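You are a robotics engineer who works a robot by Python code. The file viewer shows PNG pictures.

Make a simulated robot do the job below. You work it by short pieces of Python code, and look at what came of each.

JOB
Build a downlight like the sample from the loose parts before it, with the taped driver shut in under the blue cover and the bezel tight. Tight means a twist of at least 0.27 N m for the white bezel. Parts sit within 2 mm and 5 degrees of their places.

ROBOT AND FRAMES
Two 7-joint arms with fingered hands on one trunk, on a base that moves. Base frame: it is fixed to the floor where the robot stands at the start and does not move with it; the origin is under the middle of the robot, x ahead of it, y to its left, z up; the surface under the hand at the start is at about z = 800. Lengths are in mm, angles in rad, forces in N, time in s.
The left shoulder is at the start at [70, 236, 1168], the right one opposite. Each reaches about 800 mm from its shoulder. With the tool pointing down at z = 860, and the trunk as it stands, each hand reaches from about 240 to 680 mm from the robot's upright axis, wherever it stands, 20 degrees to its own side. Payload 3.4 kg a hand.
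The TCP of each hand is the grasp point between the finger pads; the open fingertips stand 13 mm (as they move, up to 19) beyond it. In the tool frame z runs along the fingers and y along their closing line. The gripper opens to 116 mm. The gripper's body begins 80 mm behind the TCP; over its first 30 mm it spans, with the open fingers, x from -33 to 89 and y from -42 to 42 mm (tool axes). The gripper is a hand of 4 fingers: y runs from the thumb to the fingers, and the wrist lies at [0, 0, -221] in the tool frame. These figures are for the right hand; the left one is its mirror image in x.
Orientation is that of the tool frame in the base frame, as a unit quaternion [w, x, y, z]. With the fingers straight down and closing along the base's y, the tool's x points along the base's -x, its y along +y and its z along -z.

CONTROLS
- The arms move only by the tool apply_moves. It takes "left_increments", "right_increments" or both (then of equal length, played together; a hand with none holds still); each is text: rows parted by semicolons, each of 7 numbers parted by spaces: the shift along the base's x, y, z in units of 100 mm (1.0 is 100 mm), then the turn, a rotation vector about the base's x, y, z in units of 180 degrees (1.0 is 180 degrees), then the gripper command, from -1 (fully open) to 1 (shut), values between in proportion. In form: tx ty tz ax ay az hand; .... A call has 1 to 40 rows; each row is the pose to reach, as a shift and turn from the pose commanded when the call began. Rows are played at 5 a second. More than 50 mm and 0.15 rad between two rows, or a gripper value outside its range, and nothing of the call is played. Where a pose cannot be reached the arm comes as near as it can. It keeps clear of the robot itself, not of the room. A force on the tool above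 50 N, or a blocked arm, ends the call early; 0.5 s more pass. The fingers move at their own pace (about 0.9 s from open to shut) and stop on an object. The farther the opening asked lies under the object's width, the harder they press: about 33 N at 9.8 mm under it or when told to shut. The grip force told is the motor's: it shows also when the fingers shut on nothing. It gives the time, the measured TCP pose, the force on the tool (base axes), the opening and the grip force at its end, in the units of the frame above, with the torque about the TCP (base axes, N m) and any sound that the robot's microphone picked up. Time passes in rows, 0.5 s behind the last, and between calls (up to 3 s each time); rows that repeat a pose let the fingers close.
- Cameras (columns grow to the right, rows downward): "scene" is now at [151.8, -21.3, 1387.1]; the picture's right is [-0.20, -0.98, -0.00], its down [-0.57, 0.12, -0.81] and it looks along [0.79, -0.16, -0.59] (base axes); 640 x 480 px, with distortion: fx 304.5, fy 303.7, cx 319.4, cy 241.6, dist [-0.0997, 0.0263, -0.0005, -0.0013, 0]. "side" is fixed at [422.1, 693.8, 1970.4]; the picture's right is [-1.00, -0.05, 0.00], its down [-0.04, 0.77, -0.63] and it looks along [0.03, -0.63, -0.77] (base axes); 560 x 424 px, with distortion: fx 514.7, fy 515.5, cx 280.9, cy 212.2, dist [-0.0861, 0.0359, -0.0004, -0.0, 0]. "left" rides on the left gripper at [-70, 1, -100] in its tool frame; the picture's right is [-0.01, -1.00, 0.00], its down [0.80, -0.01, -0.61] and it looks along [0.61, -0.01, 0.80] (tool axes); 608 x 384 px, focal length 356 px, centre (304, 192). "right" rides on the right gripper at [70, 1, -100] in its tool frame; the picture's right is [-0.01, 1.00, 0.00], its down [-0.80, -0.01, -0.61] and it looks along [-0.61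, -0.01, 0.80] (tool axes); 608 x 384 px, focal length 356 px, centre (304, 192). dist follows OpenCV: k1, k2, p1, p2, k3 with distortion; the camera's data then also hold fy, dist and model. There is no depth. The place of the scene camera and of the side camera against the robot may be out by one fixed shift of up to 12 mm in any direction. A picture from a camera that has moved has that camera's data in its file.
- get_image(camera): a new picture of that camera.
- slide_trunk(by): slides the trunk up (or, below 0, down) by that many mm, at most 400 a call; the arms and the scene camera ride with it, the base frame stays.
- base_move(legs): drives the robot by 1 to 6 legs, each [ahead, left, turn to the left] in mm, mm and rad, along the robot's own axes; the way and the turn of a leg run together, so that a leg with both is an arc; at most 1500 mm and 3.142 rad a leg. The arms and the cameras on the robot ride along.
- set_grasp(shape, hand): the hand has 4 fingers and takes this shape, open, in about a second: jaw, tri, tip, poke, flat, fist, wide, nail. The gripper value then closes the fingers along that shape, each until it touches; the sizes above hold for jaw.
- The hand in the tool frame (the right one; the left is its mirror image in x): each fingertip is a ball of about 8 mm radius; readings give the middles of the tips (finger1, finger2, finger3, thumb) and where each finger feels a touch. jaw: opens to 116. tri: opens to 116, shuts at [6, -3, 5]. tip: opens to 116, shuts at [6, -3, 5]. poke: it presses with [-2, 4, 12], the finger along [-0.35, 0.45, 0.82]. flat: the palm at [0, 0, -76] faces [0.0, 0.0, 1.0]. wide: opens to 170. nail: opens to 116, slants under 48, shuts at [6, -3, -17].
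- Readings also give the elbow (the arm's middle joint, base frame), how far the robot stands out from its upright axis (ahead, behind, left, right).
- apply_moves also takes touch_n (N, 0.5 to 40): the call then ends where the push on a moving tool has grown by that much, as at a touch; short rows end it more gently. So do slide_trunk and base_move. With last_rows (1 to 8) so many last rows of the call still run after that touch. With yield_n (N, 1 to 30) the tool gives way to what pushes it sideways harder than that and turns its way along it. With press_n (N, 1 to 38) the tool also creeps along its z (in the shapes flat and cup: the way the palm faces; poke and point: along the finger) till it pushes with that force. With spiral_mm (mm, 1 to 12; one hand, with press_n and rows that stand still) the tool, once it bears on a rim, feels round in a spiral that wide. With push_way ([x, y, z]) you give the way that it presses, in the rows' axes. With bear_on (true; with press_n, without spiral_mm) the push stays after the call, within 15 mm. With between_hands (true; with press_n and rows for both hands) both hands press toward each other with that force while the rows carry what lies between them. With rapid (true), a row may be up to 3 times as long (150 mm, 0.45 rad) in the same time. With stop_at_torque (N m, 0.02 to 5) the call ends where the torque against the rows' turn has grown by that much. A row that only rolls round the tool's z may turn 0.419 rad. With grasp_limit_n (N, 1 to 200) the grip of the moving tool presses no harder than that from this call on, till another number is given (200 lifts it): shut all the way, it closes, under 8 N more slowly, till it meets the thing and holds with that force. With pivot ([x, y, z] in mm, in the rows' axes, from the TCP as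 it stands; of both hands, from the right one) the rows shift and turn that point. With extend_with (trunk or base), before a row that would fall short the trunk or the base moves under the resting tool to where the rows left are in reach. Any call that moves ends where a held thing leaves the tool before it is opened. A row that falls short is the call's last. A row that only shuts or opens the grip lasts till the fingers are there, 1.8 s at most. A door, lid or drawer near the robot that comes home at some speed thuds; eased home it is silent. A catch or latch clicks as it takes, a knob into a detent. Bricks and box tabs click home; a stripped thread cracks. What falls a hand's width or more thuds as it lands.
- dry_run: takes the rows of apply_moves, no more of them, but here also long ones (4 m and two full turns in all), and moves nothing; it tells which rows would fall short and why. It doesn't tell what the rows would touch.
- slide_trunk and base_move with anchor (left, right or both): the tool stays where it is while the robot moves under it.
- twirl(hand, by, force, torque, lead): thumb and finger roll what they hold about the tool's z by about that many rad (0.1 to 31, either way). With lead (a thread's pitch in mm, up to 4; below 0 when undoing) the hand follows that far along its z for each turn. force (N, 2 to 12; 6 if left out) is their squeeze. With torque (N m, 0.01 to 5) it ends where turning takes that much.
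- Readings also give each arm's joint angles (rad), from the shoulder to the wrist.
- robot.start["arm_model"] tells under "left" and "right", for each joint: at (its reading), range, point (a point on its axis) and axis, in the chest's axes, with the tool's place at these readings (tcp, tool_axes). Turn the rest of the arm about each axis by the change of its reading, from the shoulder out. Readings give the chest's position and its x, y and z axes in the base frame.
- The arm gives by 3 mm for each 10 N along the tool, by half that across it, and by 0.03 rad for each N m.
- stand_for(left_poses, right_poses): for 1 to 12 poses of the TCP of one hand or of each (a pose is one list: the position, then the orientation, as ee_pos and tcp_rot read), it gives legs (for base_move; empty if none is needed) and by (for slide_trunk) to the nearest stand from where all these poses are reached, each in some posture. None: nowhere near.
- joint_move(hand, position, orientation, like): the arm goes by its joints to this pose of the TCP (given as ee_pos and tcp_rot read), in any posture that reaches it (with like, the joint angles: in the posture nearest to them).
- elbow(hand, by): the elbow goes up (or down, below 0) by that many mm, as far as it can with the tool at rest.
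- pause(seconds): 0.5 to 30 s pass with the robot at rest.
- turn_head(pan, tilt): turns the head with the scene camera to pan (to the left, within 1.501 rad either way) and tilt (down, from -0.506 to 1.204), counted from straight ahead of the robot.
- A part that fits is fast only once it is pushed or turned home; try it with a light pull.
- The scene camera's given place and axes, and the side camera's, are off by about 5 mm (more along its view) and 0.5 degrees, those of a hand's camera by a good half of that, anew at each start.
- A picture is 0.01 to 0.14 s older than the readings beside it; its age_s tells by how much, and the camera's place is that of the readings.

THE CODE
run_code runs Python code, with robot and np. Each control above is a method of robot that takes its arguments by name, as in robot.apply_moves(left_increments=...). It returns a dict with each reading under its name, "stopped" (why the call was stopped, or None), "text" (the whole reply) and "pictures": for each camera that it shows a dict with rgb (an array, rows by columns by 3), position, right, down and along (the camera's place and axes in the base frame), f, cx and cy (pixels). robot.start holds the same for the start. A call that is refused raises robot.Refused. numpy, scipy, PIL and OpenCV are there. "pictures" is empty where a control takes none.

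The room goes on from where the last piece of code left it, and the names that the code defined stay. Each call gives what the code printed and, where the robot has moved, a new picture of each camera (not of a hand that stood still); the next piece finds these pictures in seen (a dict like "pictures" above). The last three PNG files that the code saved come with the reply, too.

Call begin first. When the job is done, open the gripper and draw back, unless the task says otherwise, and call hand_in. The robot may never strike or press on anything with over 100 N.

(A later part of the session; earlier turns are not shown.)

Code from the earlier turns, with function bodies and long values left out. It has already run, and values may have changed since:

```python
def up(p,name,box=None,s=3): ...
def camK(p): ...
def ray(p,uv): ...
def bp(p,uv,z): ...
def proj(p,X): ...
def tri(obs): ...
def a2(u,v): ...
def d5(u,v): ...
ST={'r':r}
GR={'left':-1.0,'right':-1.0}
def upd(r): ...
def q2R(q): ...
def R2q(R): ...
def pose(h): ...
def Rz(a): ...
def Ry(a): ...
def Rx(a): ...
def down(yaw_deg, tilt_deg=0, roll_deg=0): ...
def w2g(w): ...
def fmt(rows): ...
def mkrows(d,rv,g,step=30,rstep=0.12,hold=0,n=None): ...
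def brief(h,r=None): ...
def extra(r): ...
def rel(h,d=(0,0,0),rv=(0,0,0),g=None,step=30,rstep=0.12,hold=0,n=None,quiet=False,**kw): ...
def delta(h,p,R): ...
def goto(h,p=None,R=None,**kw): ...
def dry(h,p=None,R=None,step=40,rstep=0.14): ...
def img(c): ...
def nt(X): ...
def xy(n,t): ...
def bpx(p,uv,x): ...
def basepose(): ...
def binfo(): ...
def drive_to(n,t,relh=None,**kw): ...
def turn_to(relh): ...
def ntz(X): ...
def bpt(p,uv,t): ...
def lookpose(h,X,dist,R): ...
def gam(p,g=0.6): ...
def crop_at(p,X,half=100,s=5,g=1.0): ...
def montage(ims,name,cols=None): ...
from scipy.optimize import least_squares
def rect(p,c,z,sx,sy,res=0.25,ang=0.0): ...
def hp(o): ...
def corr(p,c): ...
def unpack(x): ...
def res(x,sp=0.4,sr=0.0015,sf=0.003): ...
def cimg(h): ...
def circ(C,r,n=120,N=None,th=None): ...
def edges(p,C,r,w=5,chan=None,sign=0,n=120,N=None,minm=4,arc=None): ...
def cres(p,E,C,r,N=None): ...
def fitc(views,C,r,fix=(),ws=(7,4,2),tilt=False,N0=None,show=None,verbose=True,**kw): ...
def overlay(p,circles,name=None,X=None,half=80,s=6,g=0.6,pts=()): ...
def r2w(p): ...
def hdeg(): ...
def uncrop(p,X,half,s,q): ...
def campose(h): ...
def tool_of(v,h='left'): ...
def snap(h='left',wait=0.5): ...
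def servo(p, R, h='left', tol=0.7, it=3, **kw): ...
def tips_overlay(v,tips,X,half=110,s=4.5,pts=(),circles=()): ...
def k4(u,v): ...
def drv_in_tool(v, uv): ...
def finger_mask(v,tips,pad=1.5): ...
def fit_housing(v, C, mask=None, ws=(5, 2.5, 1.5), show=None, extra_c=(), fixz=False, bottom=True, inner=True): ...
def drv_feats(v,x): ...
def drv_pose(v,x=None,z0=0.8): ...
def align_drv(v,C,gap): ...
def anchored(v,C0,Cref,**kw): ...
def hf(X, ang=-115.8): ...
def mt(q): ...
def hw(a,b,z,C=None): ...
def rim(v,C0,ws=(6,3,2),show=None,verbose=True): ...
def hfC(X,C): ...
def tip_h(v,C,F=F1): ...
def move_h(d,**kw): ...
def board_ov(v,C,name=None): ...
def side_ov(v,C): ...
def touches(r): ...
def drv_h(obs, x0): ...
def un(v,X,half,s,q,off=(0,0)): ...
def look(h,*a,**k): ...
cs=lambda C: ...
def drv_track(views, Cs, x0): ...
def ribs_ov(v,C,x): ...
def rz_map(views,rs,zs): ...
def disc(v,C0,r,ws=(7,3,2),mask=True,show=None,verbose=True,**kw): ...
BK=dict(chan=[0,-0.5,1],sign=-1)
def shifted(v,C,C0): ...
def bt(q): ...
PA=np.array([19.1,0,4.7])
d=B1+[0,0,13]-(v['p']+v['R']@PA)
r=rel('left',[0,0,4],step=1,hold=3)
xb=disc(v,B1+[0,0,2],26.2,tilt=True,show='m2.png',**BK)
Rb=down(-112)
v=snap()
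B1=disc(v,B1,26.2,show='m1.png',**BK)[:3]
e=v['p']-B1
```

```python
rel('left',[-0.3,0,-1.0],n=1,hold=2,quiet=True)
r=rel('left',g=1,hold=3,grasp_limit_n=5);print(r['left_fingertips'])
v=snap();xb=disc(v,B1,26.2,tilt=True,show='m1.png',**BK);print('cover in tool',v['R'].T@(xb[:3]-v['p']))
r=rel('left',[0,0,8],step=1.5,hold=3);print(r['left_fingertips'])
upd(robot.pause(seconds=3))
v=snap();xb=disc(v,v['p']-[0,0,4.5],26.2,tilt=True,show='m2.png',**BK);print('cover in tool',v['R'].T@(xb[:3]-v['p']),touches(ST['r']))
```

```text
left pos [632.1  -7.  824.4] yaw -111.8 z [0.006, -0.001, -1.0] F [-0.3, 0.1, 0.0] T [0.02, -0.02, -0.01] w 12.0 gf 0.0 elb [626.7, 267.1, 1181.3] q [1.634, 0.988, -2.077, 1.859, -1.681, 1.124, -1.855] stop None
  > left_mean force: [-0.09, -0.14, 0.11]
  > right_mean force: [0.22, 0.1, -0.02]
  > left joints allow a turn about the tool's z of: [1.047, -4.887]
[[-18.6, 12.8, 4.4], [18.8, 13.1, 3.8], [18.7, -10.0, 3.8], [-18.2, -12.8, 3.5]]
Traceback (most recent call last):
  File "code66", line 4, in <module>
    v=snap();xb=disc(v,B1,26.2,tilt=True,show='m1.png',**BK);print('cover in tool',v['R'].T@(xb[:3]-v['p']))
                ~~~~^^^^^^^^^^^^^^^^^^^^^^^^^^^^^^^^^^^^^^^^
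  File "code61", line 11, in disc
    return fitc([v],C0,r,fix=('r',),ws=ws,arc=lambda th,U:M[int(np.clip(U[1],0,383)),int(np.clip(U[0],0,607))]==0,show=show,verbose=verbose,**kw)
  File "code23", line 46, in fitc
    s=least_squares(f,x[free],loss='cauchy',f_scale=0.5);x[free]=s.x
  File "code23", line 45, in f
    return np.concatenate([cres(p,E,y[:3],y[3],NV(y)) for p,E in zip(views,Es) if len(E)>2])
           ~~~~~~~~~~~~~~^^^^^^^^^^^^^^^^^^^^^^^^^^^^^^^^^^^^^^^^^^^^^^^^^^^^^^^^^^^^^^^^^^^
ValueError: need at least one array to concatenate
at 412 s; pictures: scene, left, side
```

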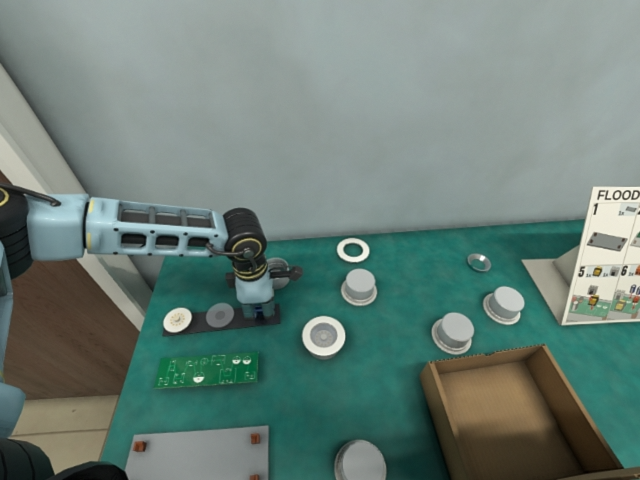

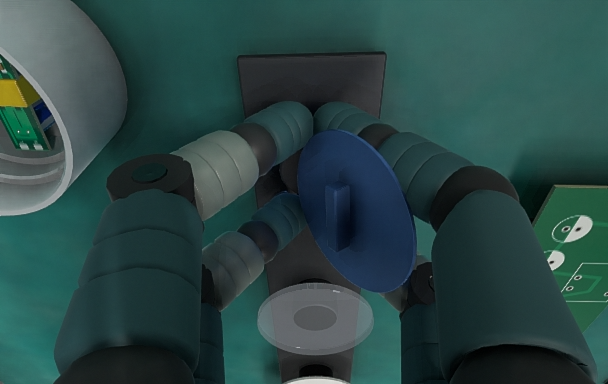

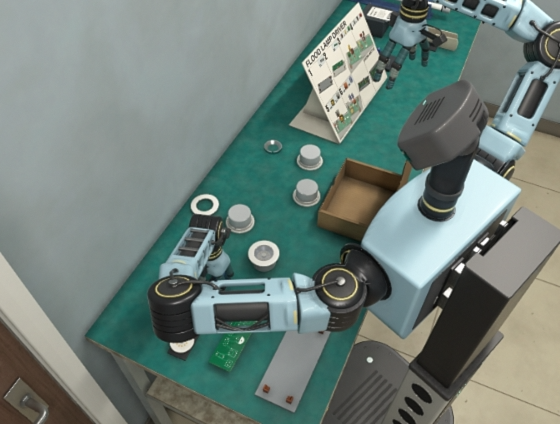

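```python
v=snap();print(ST['r']['left_fingertips'],ST['r']['left_gripper_width'],touches(ST['r']),v['p'])
up(gam(v,0.55),'m1.png',(220,80,460,320),5)
E=np.array([(330,130),(313,136),(301,152),(298,178),(303,205),(315,232),(335,260),(360,284),(385,293),(404,286),(414,266),(415,238),(409,208),(397,180),(376,151),(352,134)],float)
def fit_pts(v,E,r,C0,N0):
    def f(x):
        N=np.array([x[3],x[4],1.]);return cres(v,E,x[:3],r,N)
    s=least_squares(f,np.r_[C0,N0[0]/N0[2],N0[1]/N0[2]]);N=np.array([s.x[3],s.x[4],1.]);N/=np.linalg.norm(N)
    print('C tool',v['R'].T@(s.x[:3]-v['p']),'N tool',np.round(v['R'].T@N,2),'res',np.abs(s.fun).max());return s.x[:3],N
Cc,Nc=fit_pts(v,E,26.2,v['p']+v['R']@np.array([0,-14,-15]),v['R']@np.array([0,0.7,-0.7]))
```

```text
[[-19.1, 1.6, 2.5], [18.5, 3.0, 2.8], [19.3, -1.9, 4.1], [-18.6, -3.0, 4.6]] 0.2 ['left_touch: [[-12.2, 1.5, 5.0], [11.4, 2.4, 3.3], [11.5, -0.3, 3.6], [-11.2, -2.2, 4.4]]'] [631.49  -8.22 825.54]
C tool [ -0.75 -10.78 -17.5 ] N tool [ 0.    0.81 -0.58] res 2.0745871709147528
at 413 s; pictures: scene, side, m1.png
```

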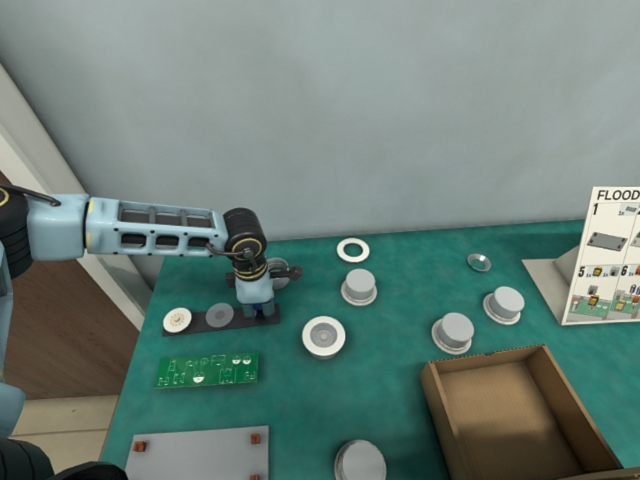

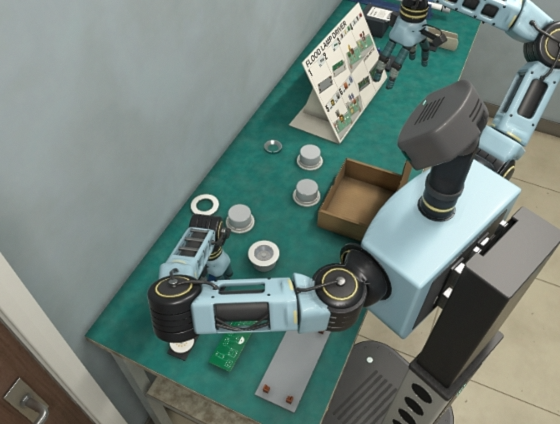

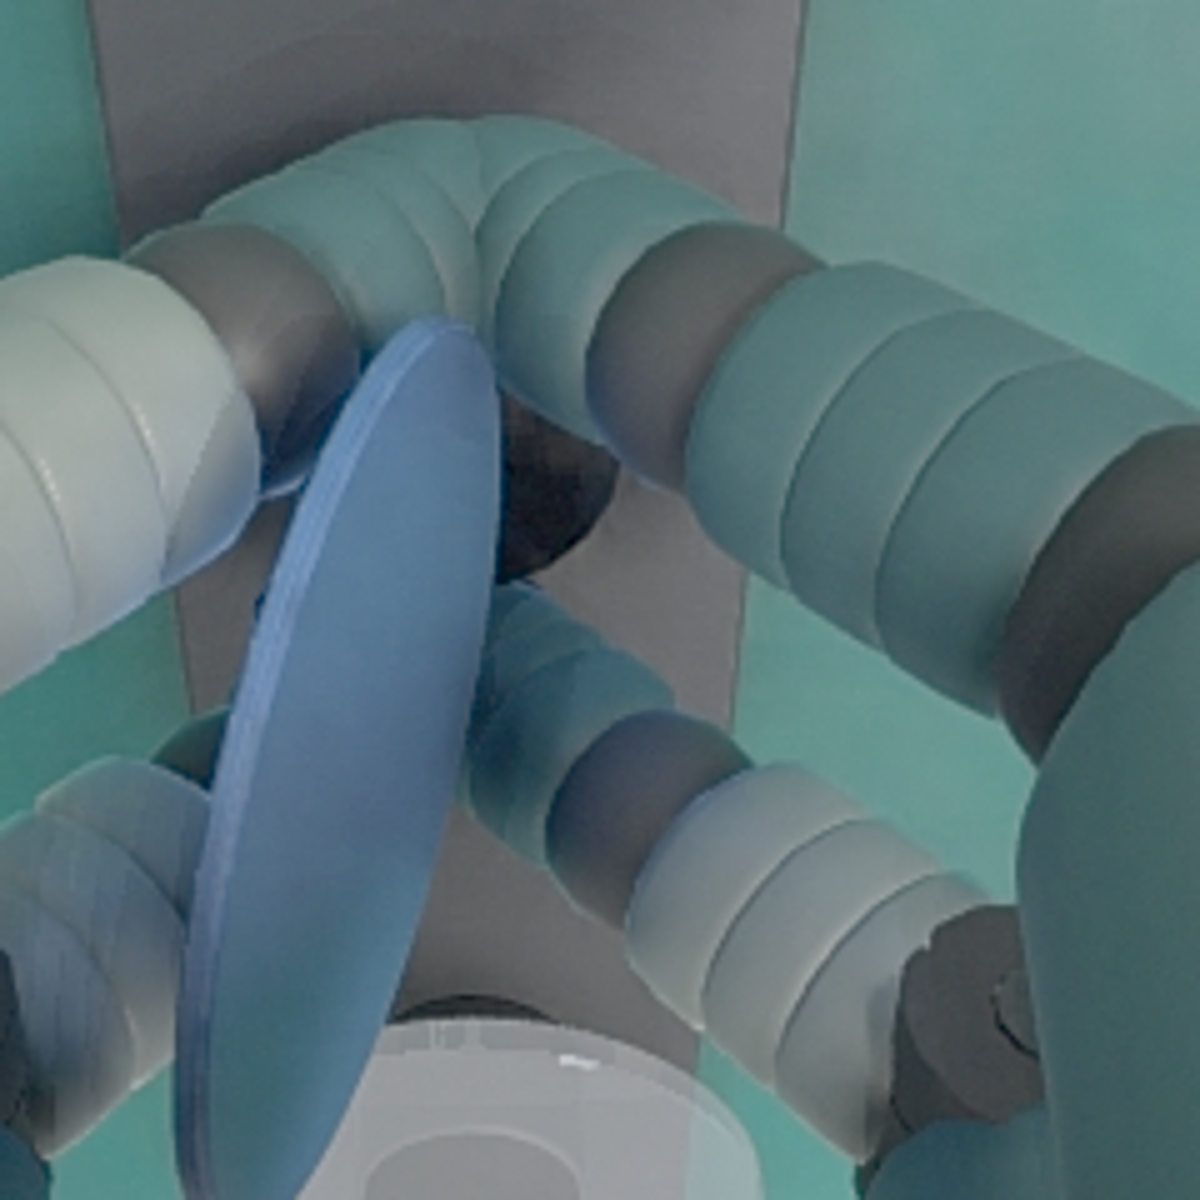

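```python
v=snap(wait=1);print(ST['r']['left_fingertips'],ST['r']['left_gripper_width'],ST['r']['left_grasp_force'],touches(ST['r']),v['p'],ST['r']['left_mean force'])
up(gam(v,0.55),'m1.png',(200,80,440,360),4.5)
```

```text
[[-18.5, 5.2, 4.2], [18.5, 2.4, 3.0], [18.7, -0.9, 3.0], [-19.2, -6.7, 4.9]] 0.2 3.3 [] [631.57  -8.13 825.53] [-0.42, -0.3, 0.2]
at 414 s; pictures: scene, side, m1.png
```

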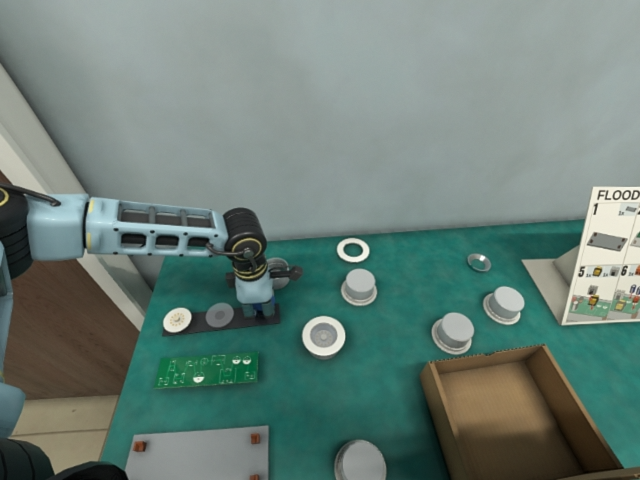

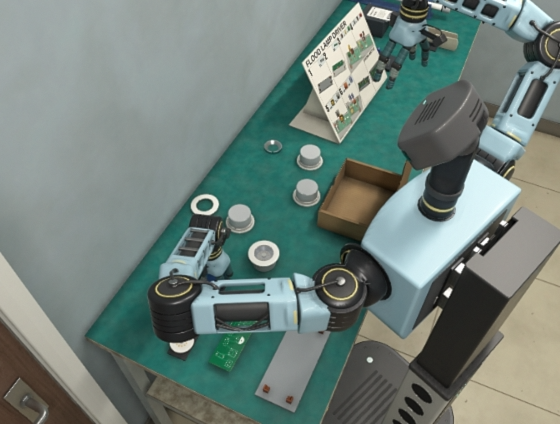

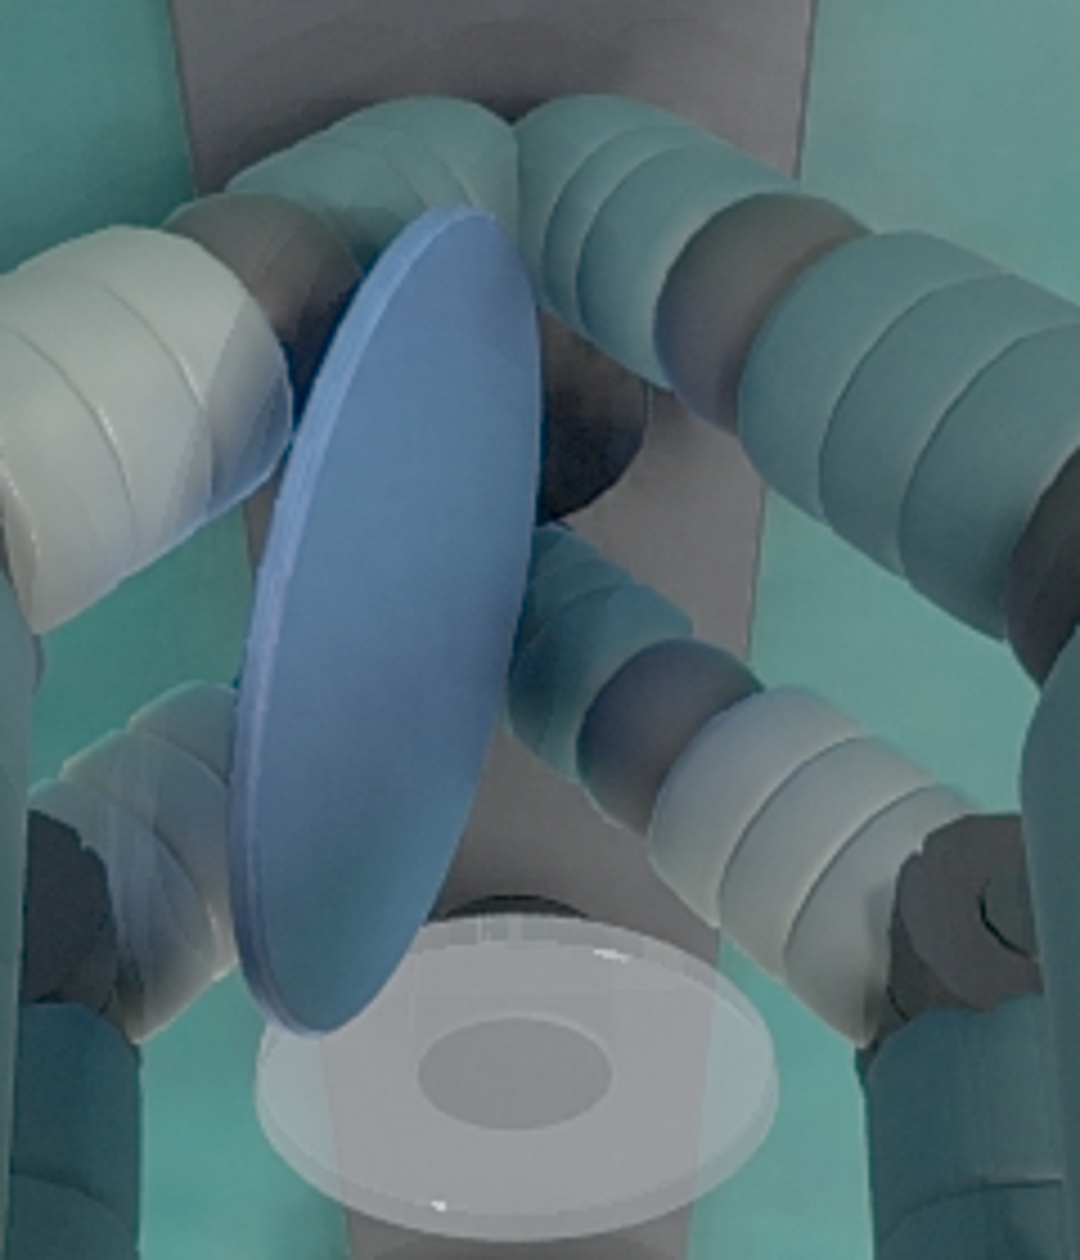

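```python
E=np.array([(472,218),(510,250),(533,305),(540,400),(535,540),(515,660),(480,790),(430,920),(380,1000),(325,1030),(285,1003),(262,940),(257,820),(275,650),(315,470),(365,335),(420,245)],float)/4.5+[200-0.5,80-0.5]
Cc,Nc=fit_pts(v,E,26.2,v['p']+v['R']@np.array([0,8,-19]),v['R']@np.array([0,-0.93,-0.35]))
r=rel('left',[0,0,10],step=1.5,hold=2)
v=snap();print(ST['r']['left_fingertips'],touches(ST['r']))
up(gam(v,0.55),'m1.png',(200,80,440,360),3)
```

```text
C tool [ -2.06   5.26 -21.45] N tool [-0.04 -0.95 -0.31] res 0.9213592612558853
left pos [631.7  -8.3 829. ] yaw -111.8 z [0.006, -0.001, -1.0] F [0.2, 0.6, 0.0] T [-0.03, 0.01, -0.02] w 0.2 gf 3.6 elb [624.7, 272.4, 1179.6] q [1.641, 0.991, -2.072, 1.868, -1.676, 1.136, -1.854] stop stopped in row 6 (left hand): the held thing left the tool; the commanded pose is now the measured one
  > left joints allow a turn about the tool's z of: [1.047, -4.887]
  > stopped in row 6 (left hand): the held thing left the tool; the commanded pose is now the measured one
[[-19.1, 5.6, 5.8], [19.4, 3.5, 3.3], [18.6, -2.1, 4.1], [-19.3, -5.0, 4.6]] []
at 416 s; pictures: scene, left, side, m1.png
```

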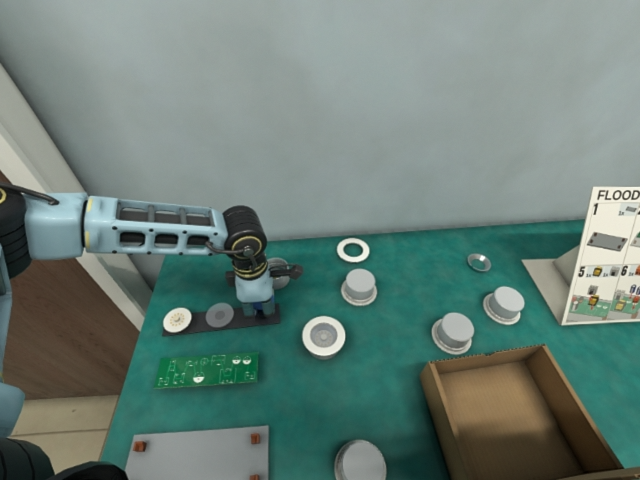

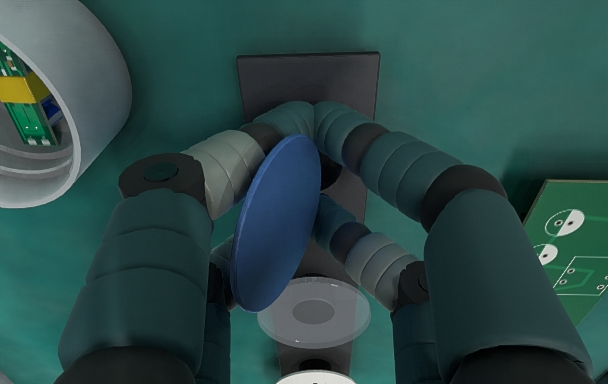

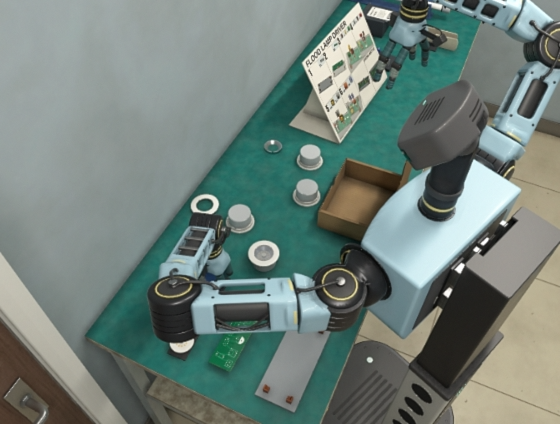

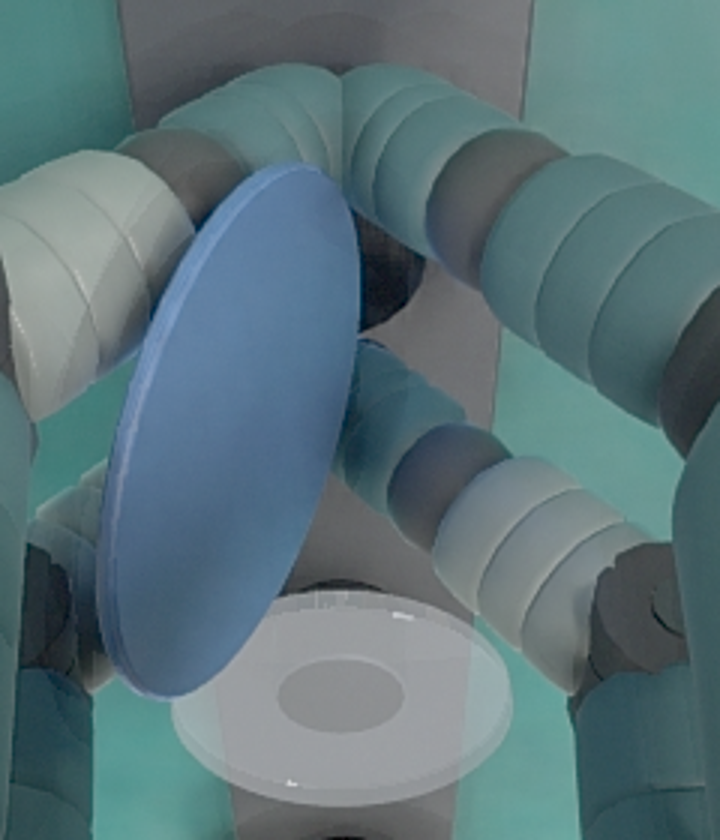

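```python
r=rel('left',[0,0,28],step=2.5,hold=1)
v=snap();ims=[crop_at(v,v['p']+[0,0,20],130,2.4,0.55)]
tgt=np.r_[xy(722,330),857]
d=tgt-v['p'];print(d)
if r['stopped'] is None:
    rel('left',d,step=5,hold=1)
    v=snap();ims.append(crop_at(v,v['p']+[0,0,20],130,2.4,0.55))
montage(ims,'m1.png',2)
```

```text
left pos [632.2  -6.4 857.1] yaw -111.8 z [0.006, -0.001, -1.0] F [0.6, -0.1, 0.2] T [0.01, 0.02, 0.0] w 0.2 gf 5.3 elb [624.5, 278.9, 1190.6] q [1.689, 1.026, -2.044, 1.908, -1.642, 1.199, -1.862] stop None
  > left joints allow a turn about the tool's z of: [1.047, -4.887]
[162.24  37.32  -0.15]
left pos [794.7  29.7 856.4] yaw -111.8 z [0.004, -0.002, -1.0] F [0.0, -0.1, 0.4] T [-0.01, -0.03, 0.04] w 0.2 gf 5.1 elb [625.4, 266.8, 1185.3] q [1.621, 0.984, -1.995, 1.295, -1.438, 1.208, -2.461] stop None
  > left joints allow a turn about the tool's z of: [0.524, -5.411]
at 430 s; pictures: scene, left, side, m1.png
```

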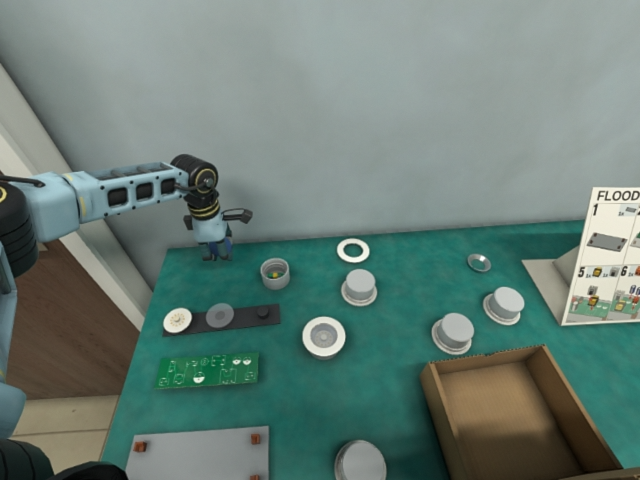

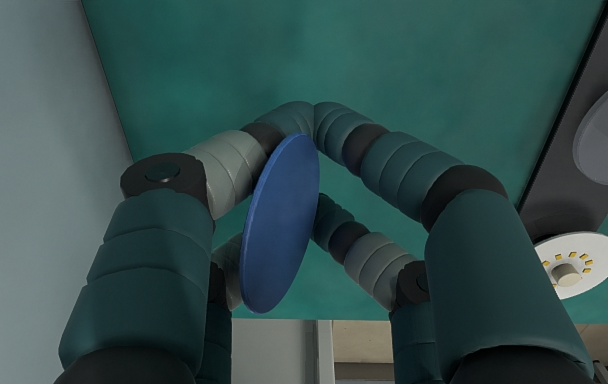

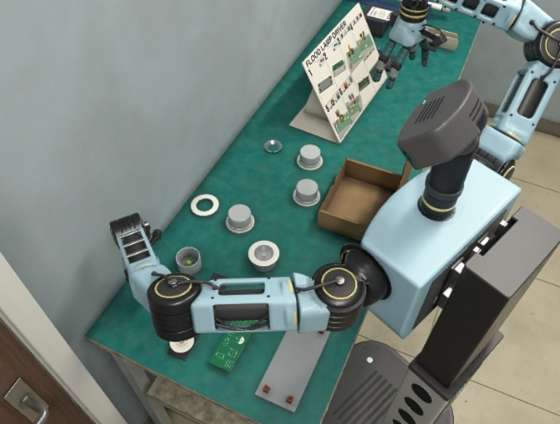

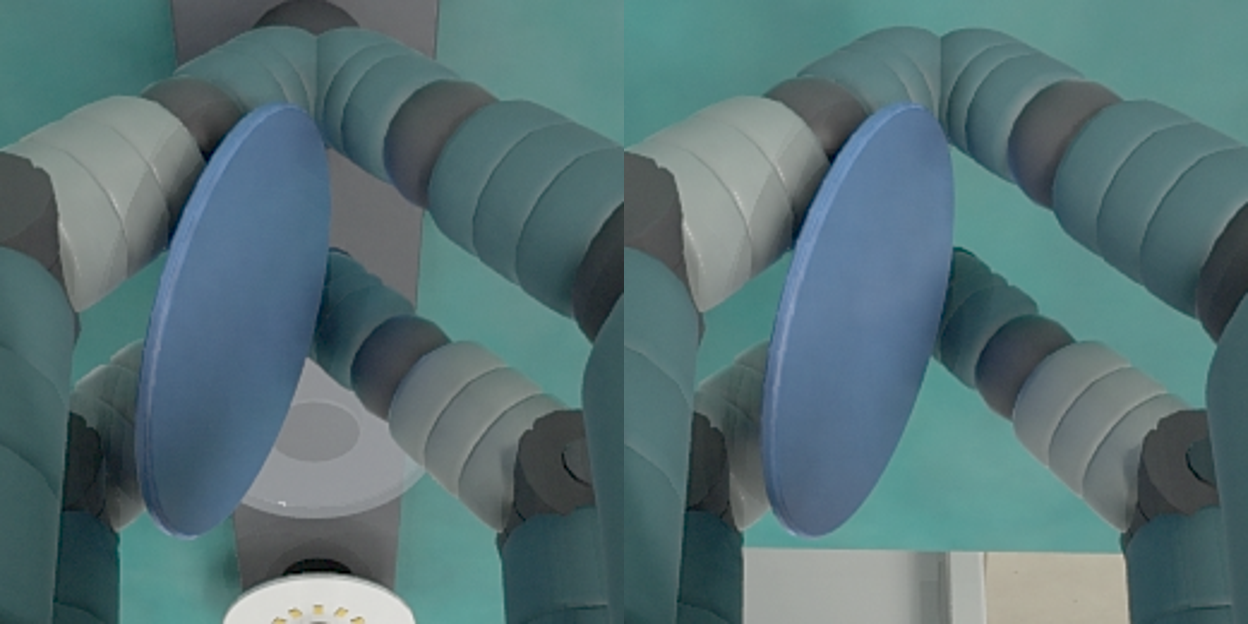

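```python
tgt=np.r_[xy(722,330),838]
dry('left',tgt,down(-112,0,-42))
goto('left',tgt,down(-112,0,-30),rstep=0.05,step=5,hold=2)
v=snap();ims=[crop_at(v,v['p']+v['R']@np.array([0,0,-20]),130,2.4,0.55)]
goto('left',tgt,down(-112,0,-42),rstep=0.03,step=5,hold=2)
v=snap(wait=1);ims.append(crop_at(v,v['p']+v['R']@np.array([0,0,-20]),130,2.4,0.55))
montage(ims,'m1.png',2)
```

```text
every row is in reach
left fingertips at the last pose, as now bent (base frame): [[792.0, 10.0, 838.0], [804.0, 46.0, 837.0], [801.0, 48.0, 834.0], [785.0, 13.0, 831.0]]
left pos [793.8  31.1 838.6] yaw -111.7 z [0.462, -0.186, -0.867] F [-0.3, 0.5, 0.4] T [-0.01, -0.01, 0.02] w 0.2 gf 2.8 elb [613.6, 331.0, 1173.2] q [1.6, 1.218, -2.091, 1.803, -2.262, 0.878, -1.805] stop None
  > left_mean force: [-0.05, 0.04, 0.32]
  > right_mean force: [0.1, -0.29, -0.03]
  > left joints allow a turn about the tool's z of: [1.222, -4.887]
left pos [793.8  30.7 838.7] yaw -112.4 z [0.622, -0.246, -0.744] F [0.3, -0.3, -0.5] T [-0.03, 0.0, 0.01] w 0.2 gf 3.2 elb [607.9, 342.5, 1165.9] q [1.51, 1.253, -2.093, 1.906, -2.695, 0.89, -1.494] stop None
  > left_mean force: [-0.21, -0.15, 0.37]
  > right_mean force: [0.23, -0.04, 0.39]
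  > left joints allow a turn about the tool's z of: [1.745, -4.712]
at 439 s; pictures: scene, left, side, m1.png
```

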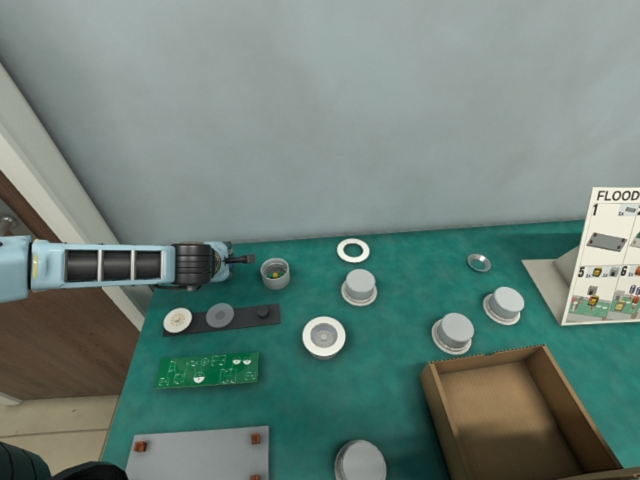

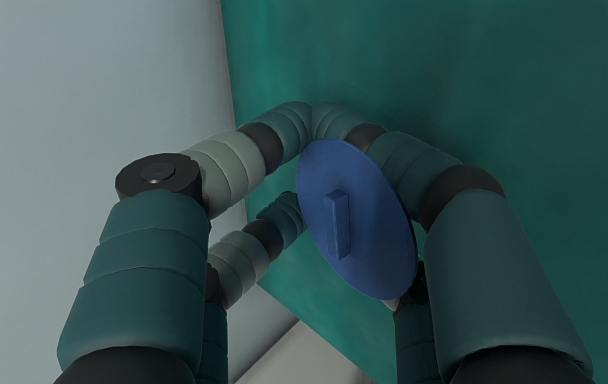

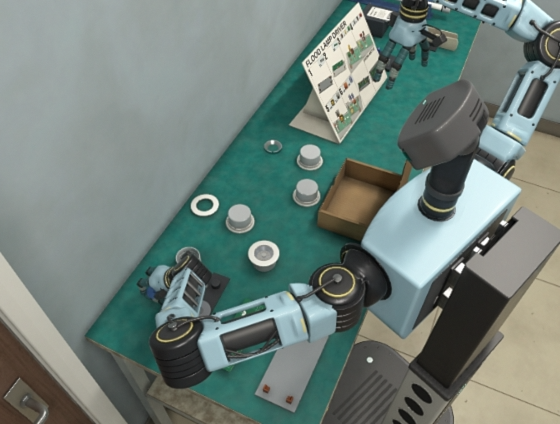

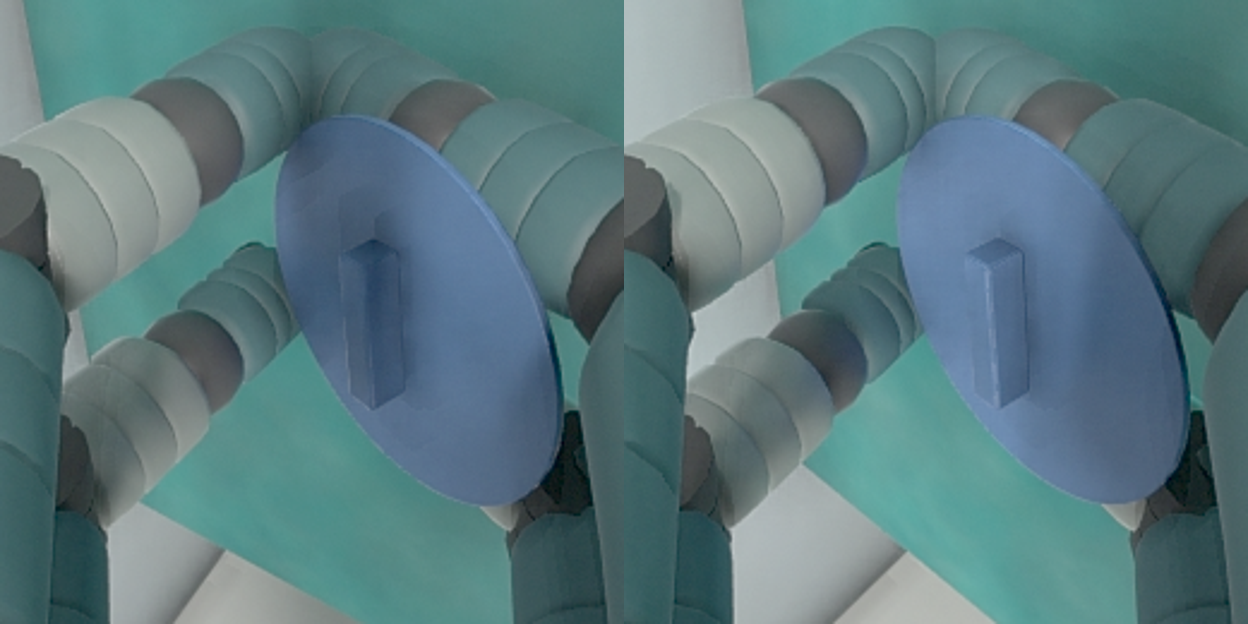

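```python
goto('left',np.r_[xy(722,330),828],down(-112,0,-4),rstep=0.05,step=5,hold=2,quiet=True)
v=servo(np.r_[xy(722,330),818.5],down(-112,0,-3),it=1,step=2,touch_n=3)
print(v['p'],touches(ST['r']))
ims=[crop_at(v,v['p']+v['R']@np.array([0,-10,-10]),130,2.4,0.55)]
for w in (8,20,35,55):
    r=rel('left',g=w2g(w),hold=3,quiet=True,grasp_limit_n=200)
    v=snap();ims.append(crop_at(v,v['p']+v['R']@np.array([0,-10,-10]),130,2.4,0.55));print(w,ST['r']['left_gripper_width'],touches(ST['r']))
montage(ims,'m1.png',3)
```

```text
[792.14  31.38 817.55] []
8 6.6 []
20 18.0 []
35 33.3 []
55 53.9 []
at 453 s; pictures: scene, left, side, m1.png
```

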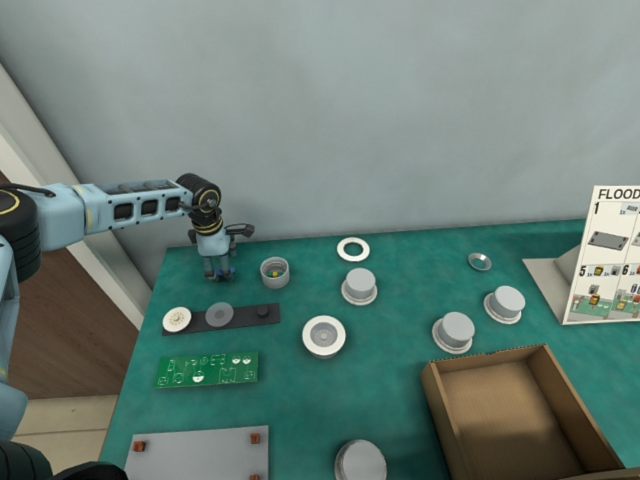

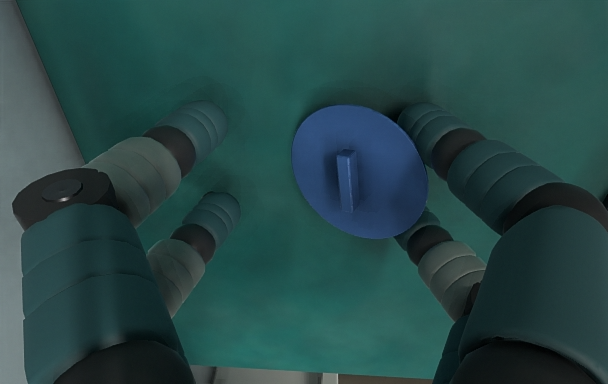

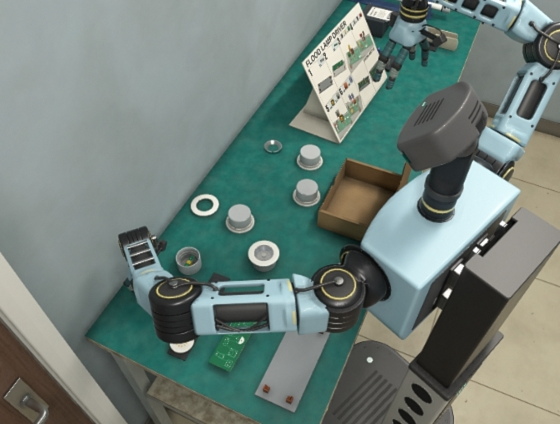

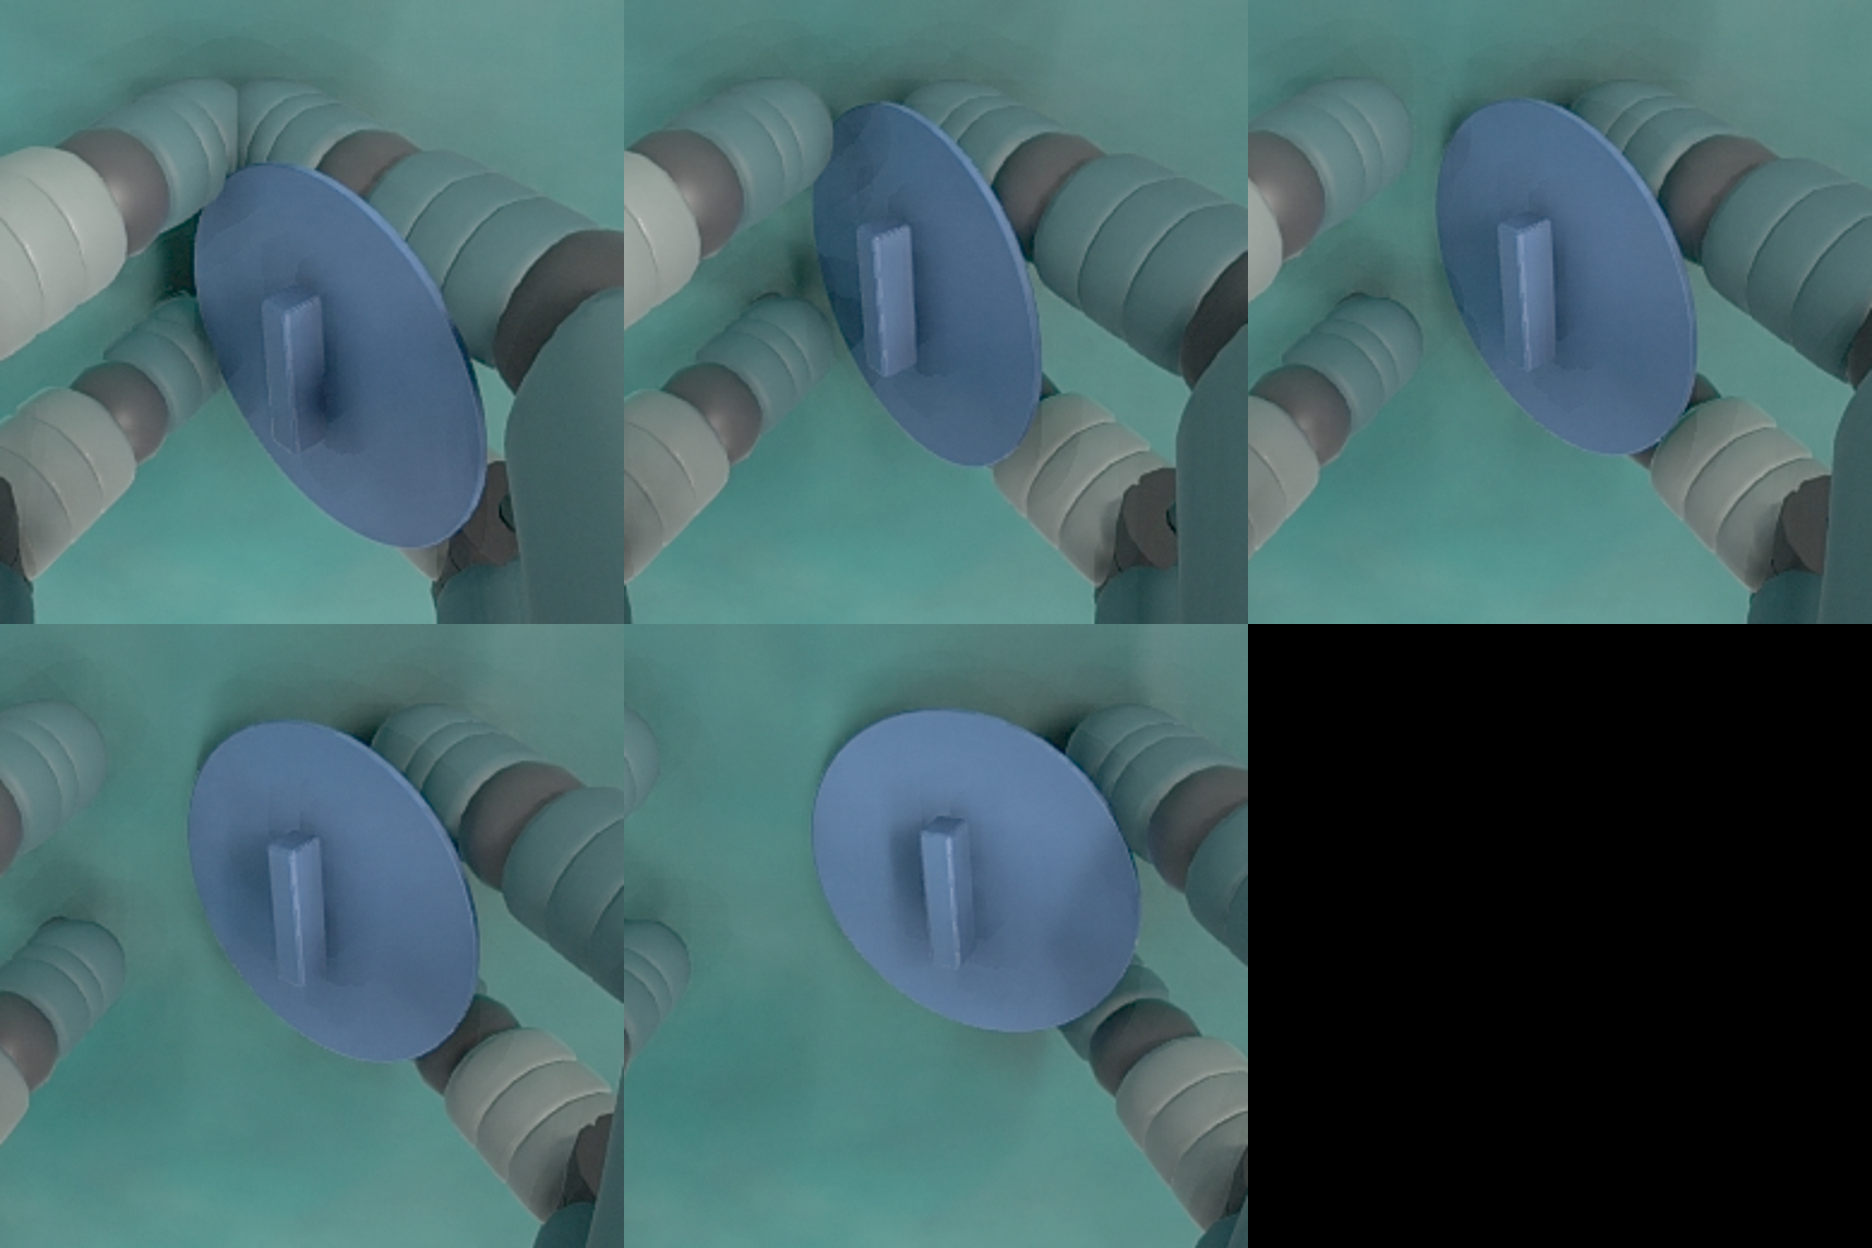

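```python
rel('left',np.r_[xy(-13,0),0],step=1.5,hold=2,quiet=True)
v=snap();im1=crop_at(v,v['p'],130,2.4,0.55)
rel('left',[0,0,35],step=6,quiet=True)
upd(robot.set_grasp(shape='nail',hand='left'));GR['left']=-1
r=rel('left',g=w2g(44),hold=4);print(r['left_fingertips'])
v=snap()
X=np.r_[xy(703,330),801.6]
up(gam(v,0.55),'m2.png',None,2.5);im1.save('m1.png')
```

```text
left pos [781.1  33.9 853.1] yaw -112.2 z [0.045, -0.02, -0.999] F [0.3, -0.2, 0.0] T [0.01, 0.0, 0.0] w 44.3 gf 0.1 elb [621.4, 286.1, 1185.0] q [1.667, 1.054, -2.039, 1.44, -1.504, 1.157, -2.379] stop None
  > left_mean force: [-0.18, -0.05, 0.04]
  > right_mean force: [-0.03, 0.08, -0.06]
  > left joints allow a turn about the tool's z of: [0.524, -5.411]
[[-19.6, 26.8, -14.9], [18.1, 27.1, -14.8], [19.1, -27.1, -14.4], [-18.9, -26.9, -15.0]]
at 461 s; pictures: scene, left, side, m2.png, m1.png
```

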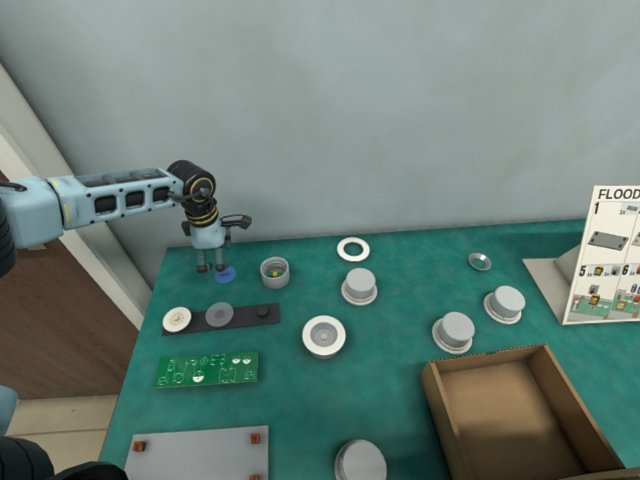

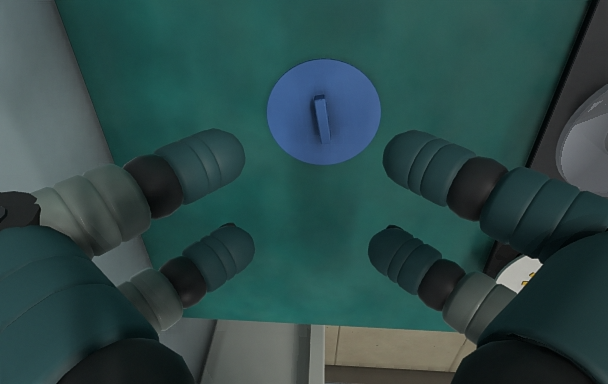

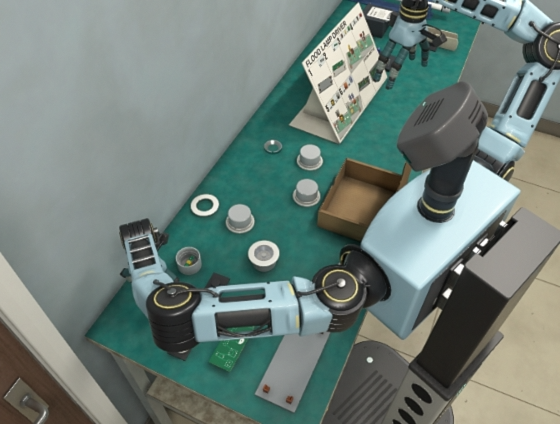

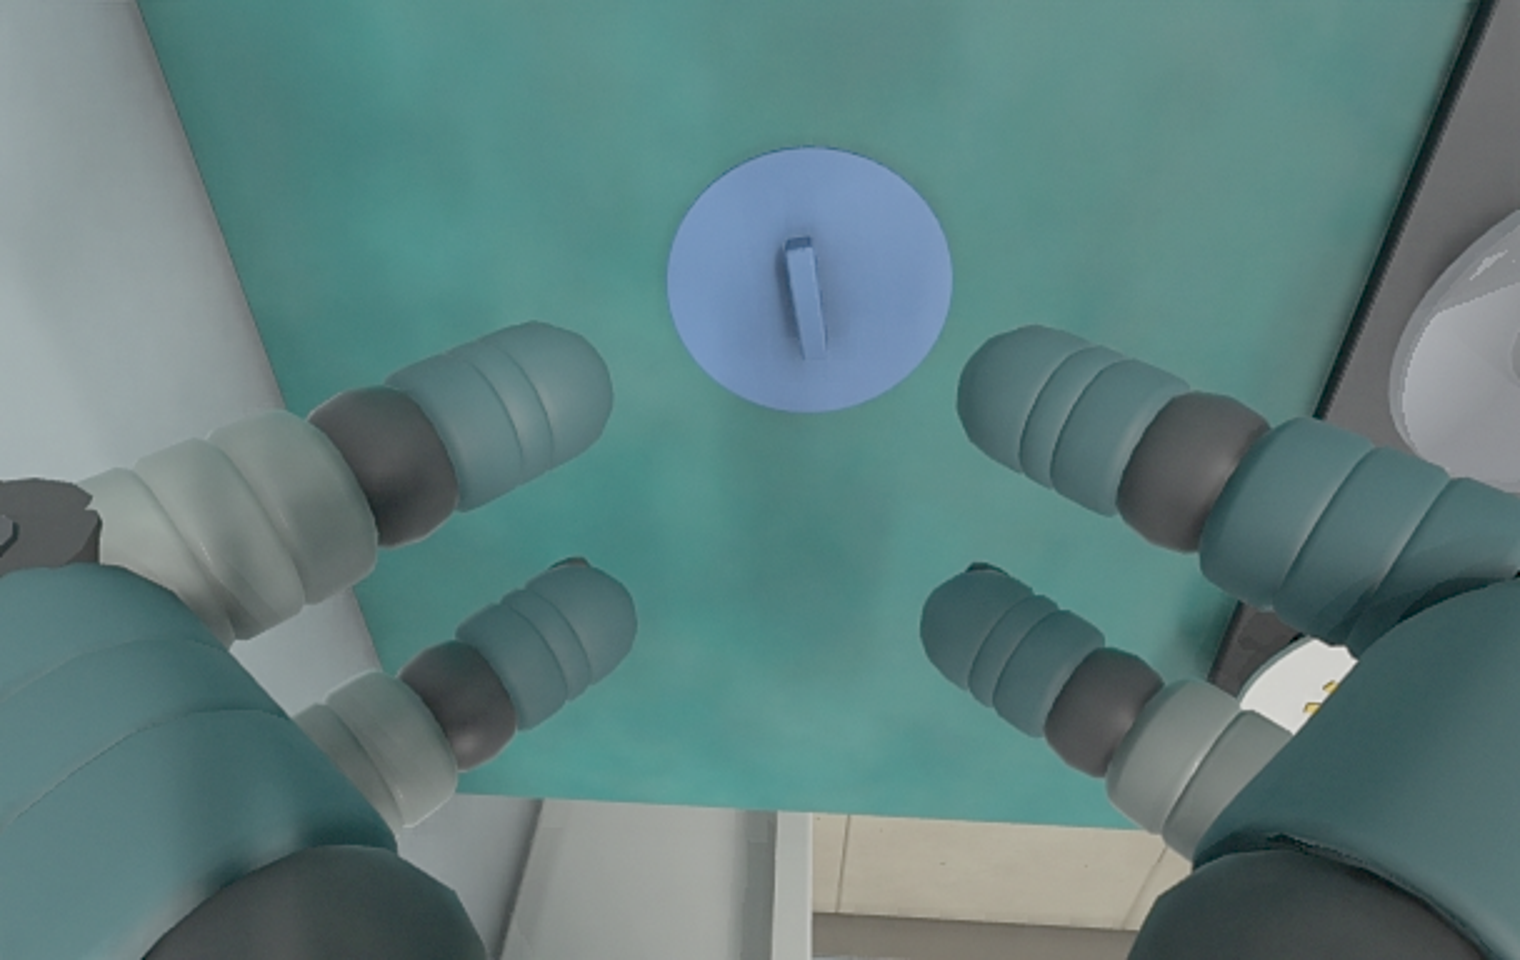

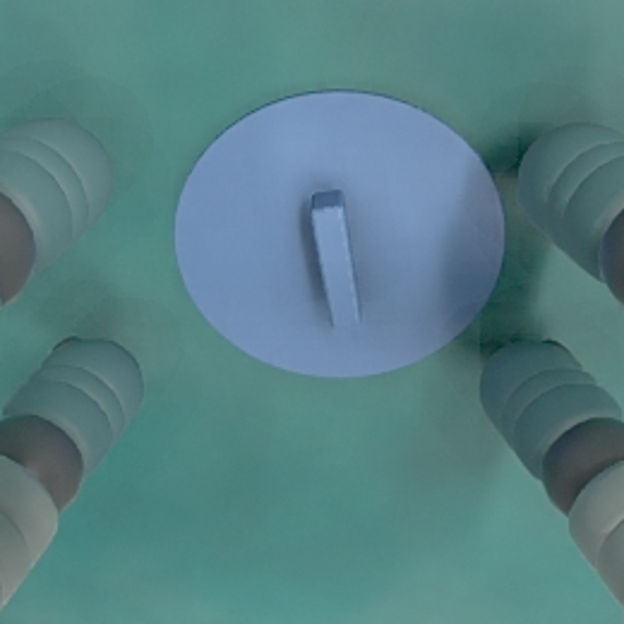

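```python
B1=disc(v,bp(v,(324,111),801.6),26.2,**BK)[:3];print(ntz(B1))
def tipmean():
    T=np.array(ST['r']['left_fingertips']);return np.abs(T[:,1]).mean(),T[:,2].mean()
for w in (48,44,40,36,32,28,24,20):
    r=rel('left',g=w2g(w),hold=4,quiet=True);upd(robot.pause(seconds=0.5))
    print(w,ST['r']['left_gripper_width'],np.round(tipmean(),1),ST['r']['left_fingertips'])
```

```text
C [777.33  37.83 800.89] r 26.20  n [120] med 0.04 inl 1.00
[704.26 331.19 800.89]
48 47.9 [ 28.2 -13.3] [[-18.7, 28.2, -13.7], [19.0, 28.3, -13.3], [18.7, -27.2, -13.5], [-19.1, -29.0, -12.6]]
44 42.7 [ 27.2 -15. ] [[-18.6, 27.0, -15.2], [18.7, 27.5, -14.2], [19.6, -26.8, -15.6], [-19.0, -27.3, -15.1]]
40 39.4 [ 25.8 -15.8] [[-19.1, 25.4, -16.0], [18.4, 25.7, -15.5], [19.3, -25.9, -15.7], [-18.5, -26.2, -15.9]]
36 35.6 [ 25.2 -17.2] [[-19.0, 25.1, -17.1], [19.8, 24.5, -17.3], [19.7, -25.4, -17.7], [-19.4, -25.6, -16.9]]
32 32.3 [ 24.2 -18.1] [[-19.3, 24.5, -18.0], [19.6, 24.6, -17.9], [18.3, -23.4, -17.7], [-17.9, -24.5, -18.9]]
28 27.9 [ 22.2 -17.4] [[-19.2, 21.6, -17.7], [19.2, 22.6, -16.4], [18.8, -22.1, -18.0], [-19.1, -22.5, -17.5]]
24 24.4 [ 19.9 -17.9] [[-19.3, 19.1, -18.4], [19.0, 19.8, -16.4], [19.0, -20.5, -19.3], [-18.2, -20.3, -17.4]]
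20 19.8 [ 17.4 -17.7] [[-18.6, 17.4, -17.4], [18.2, 17.6, -18.3], [18.8, -17.7, -18.2], [-18.6, -17.0, -17.0]]
at 475 s; pictures: scene, left, side
```

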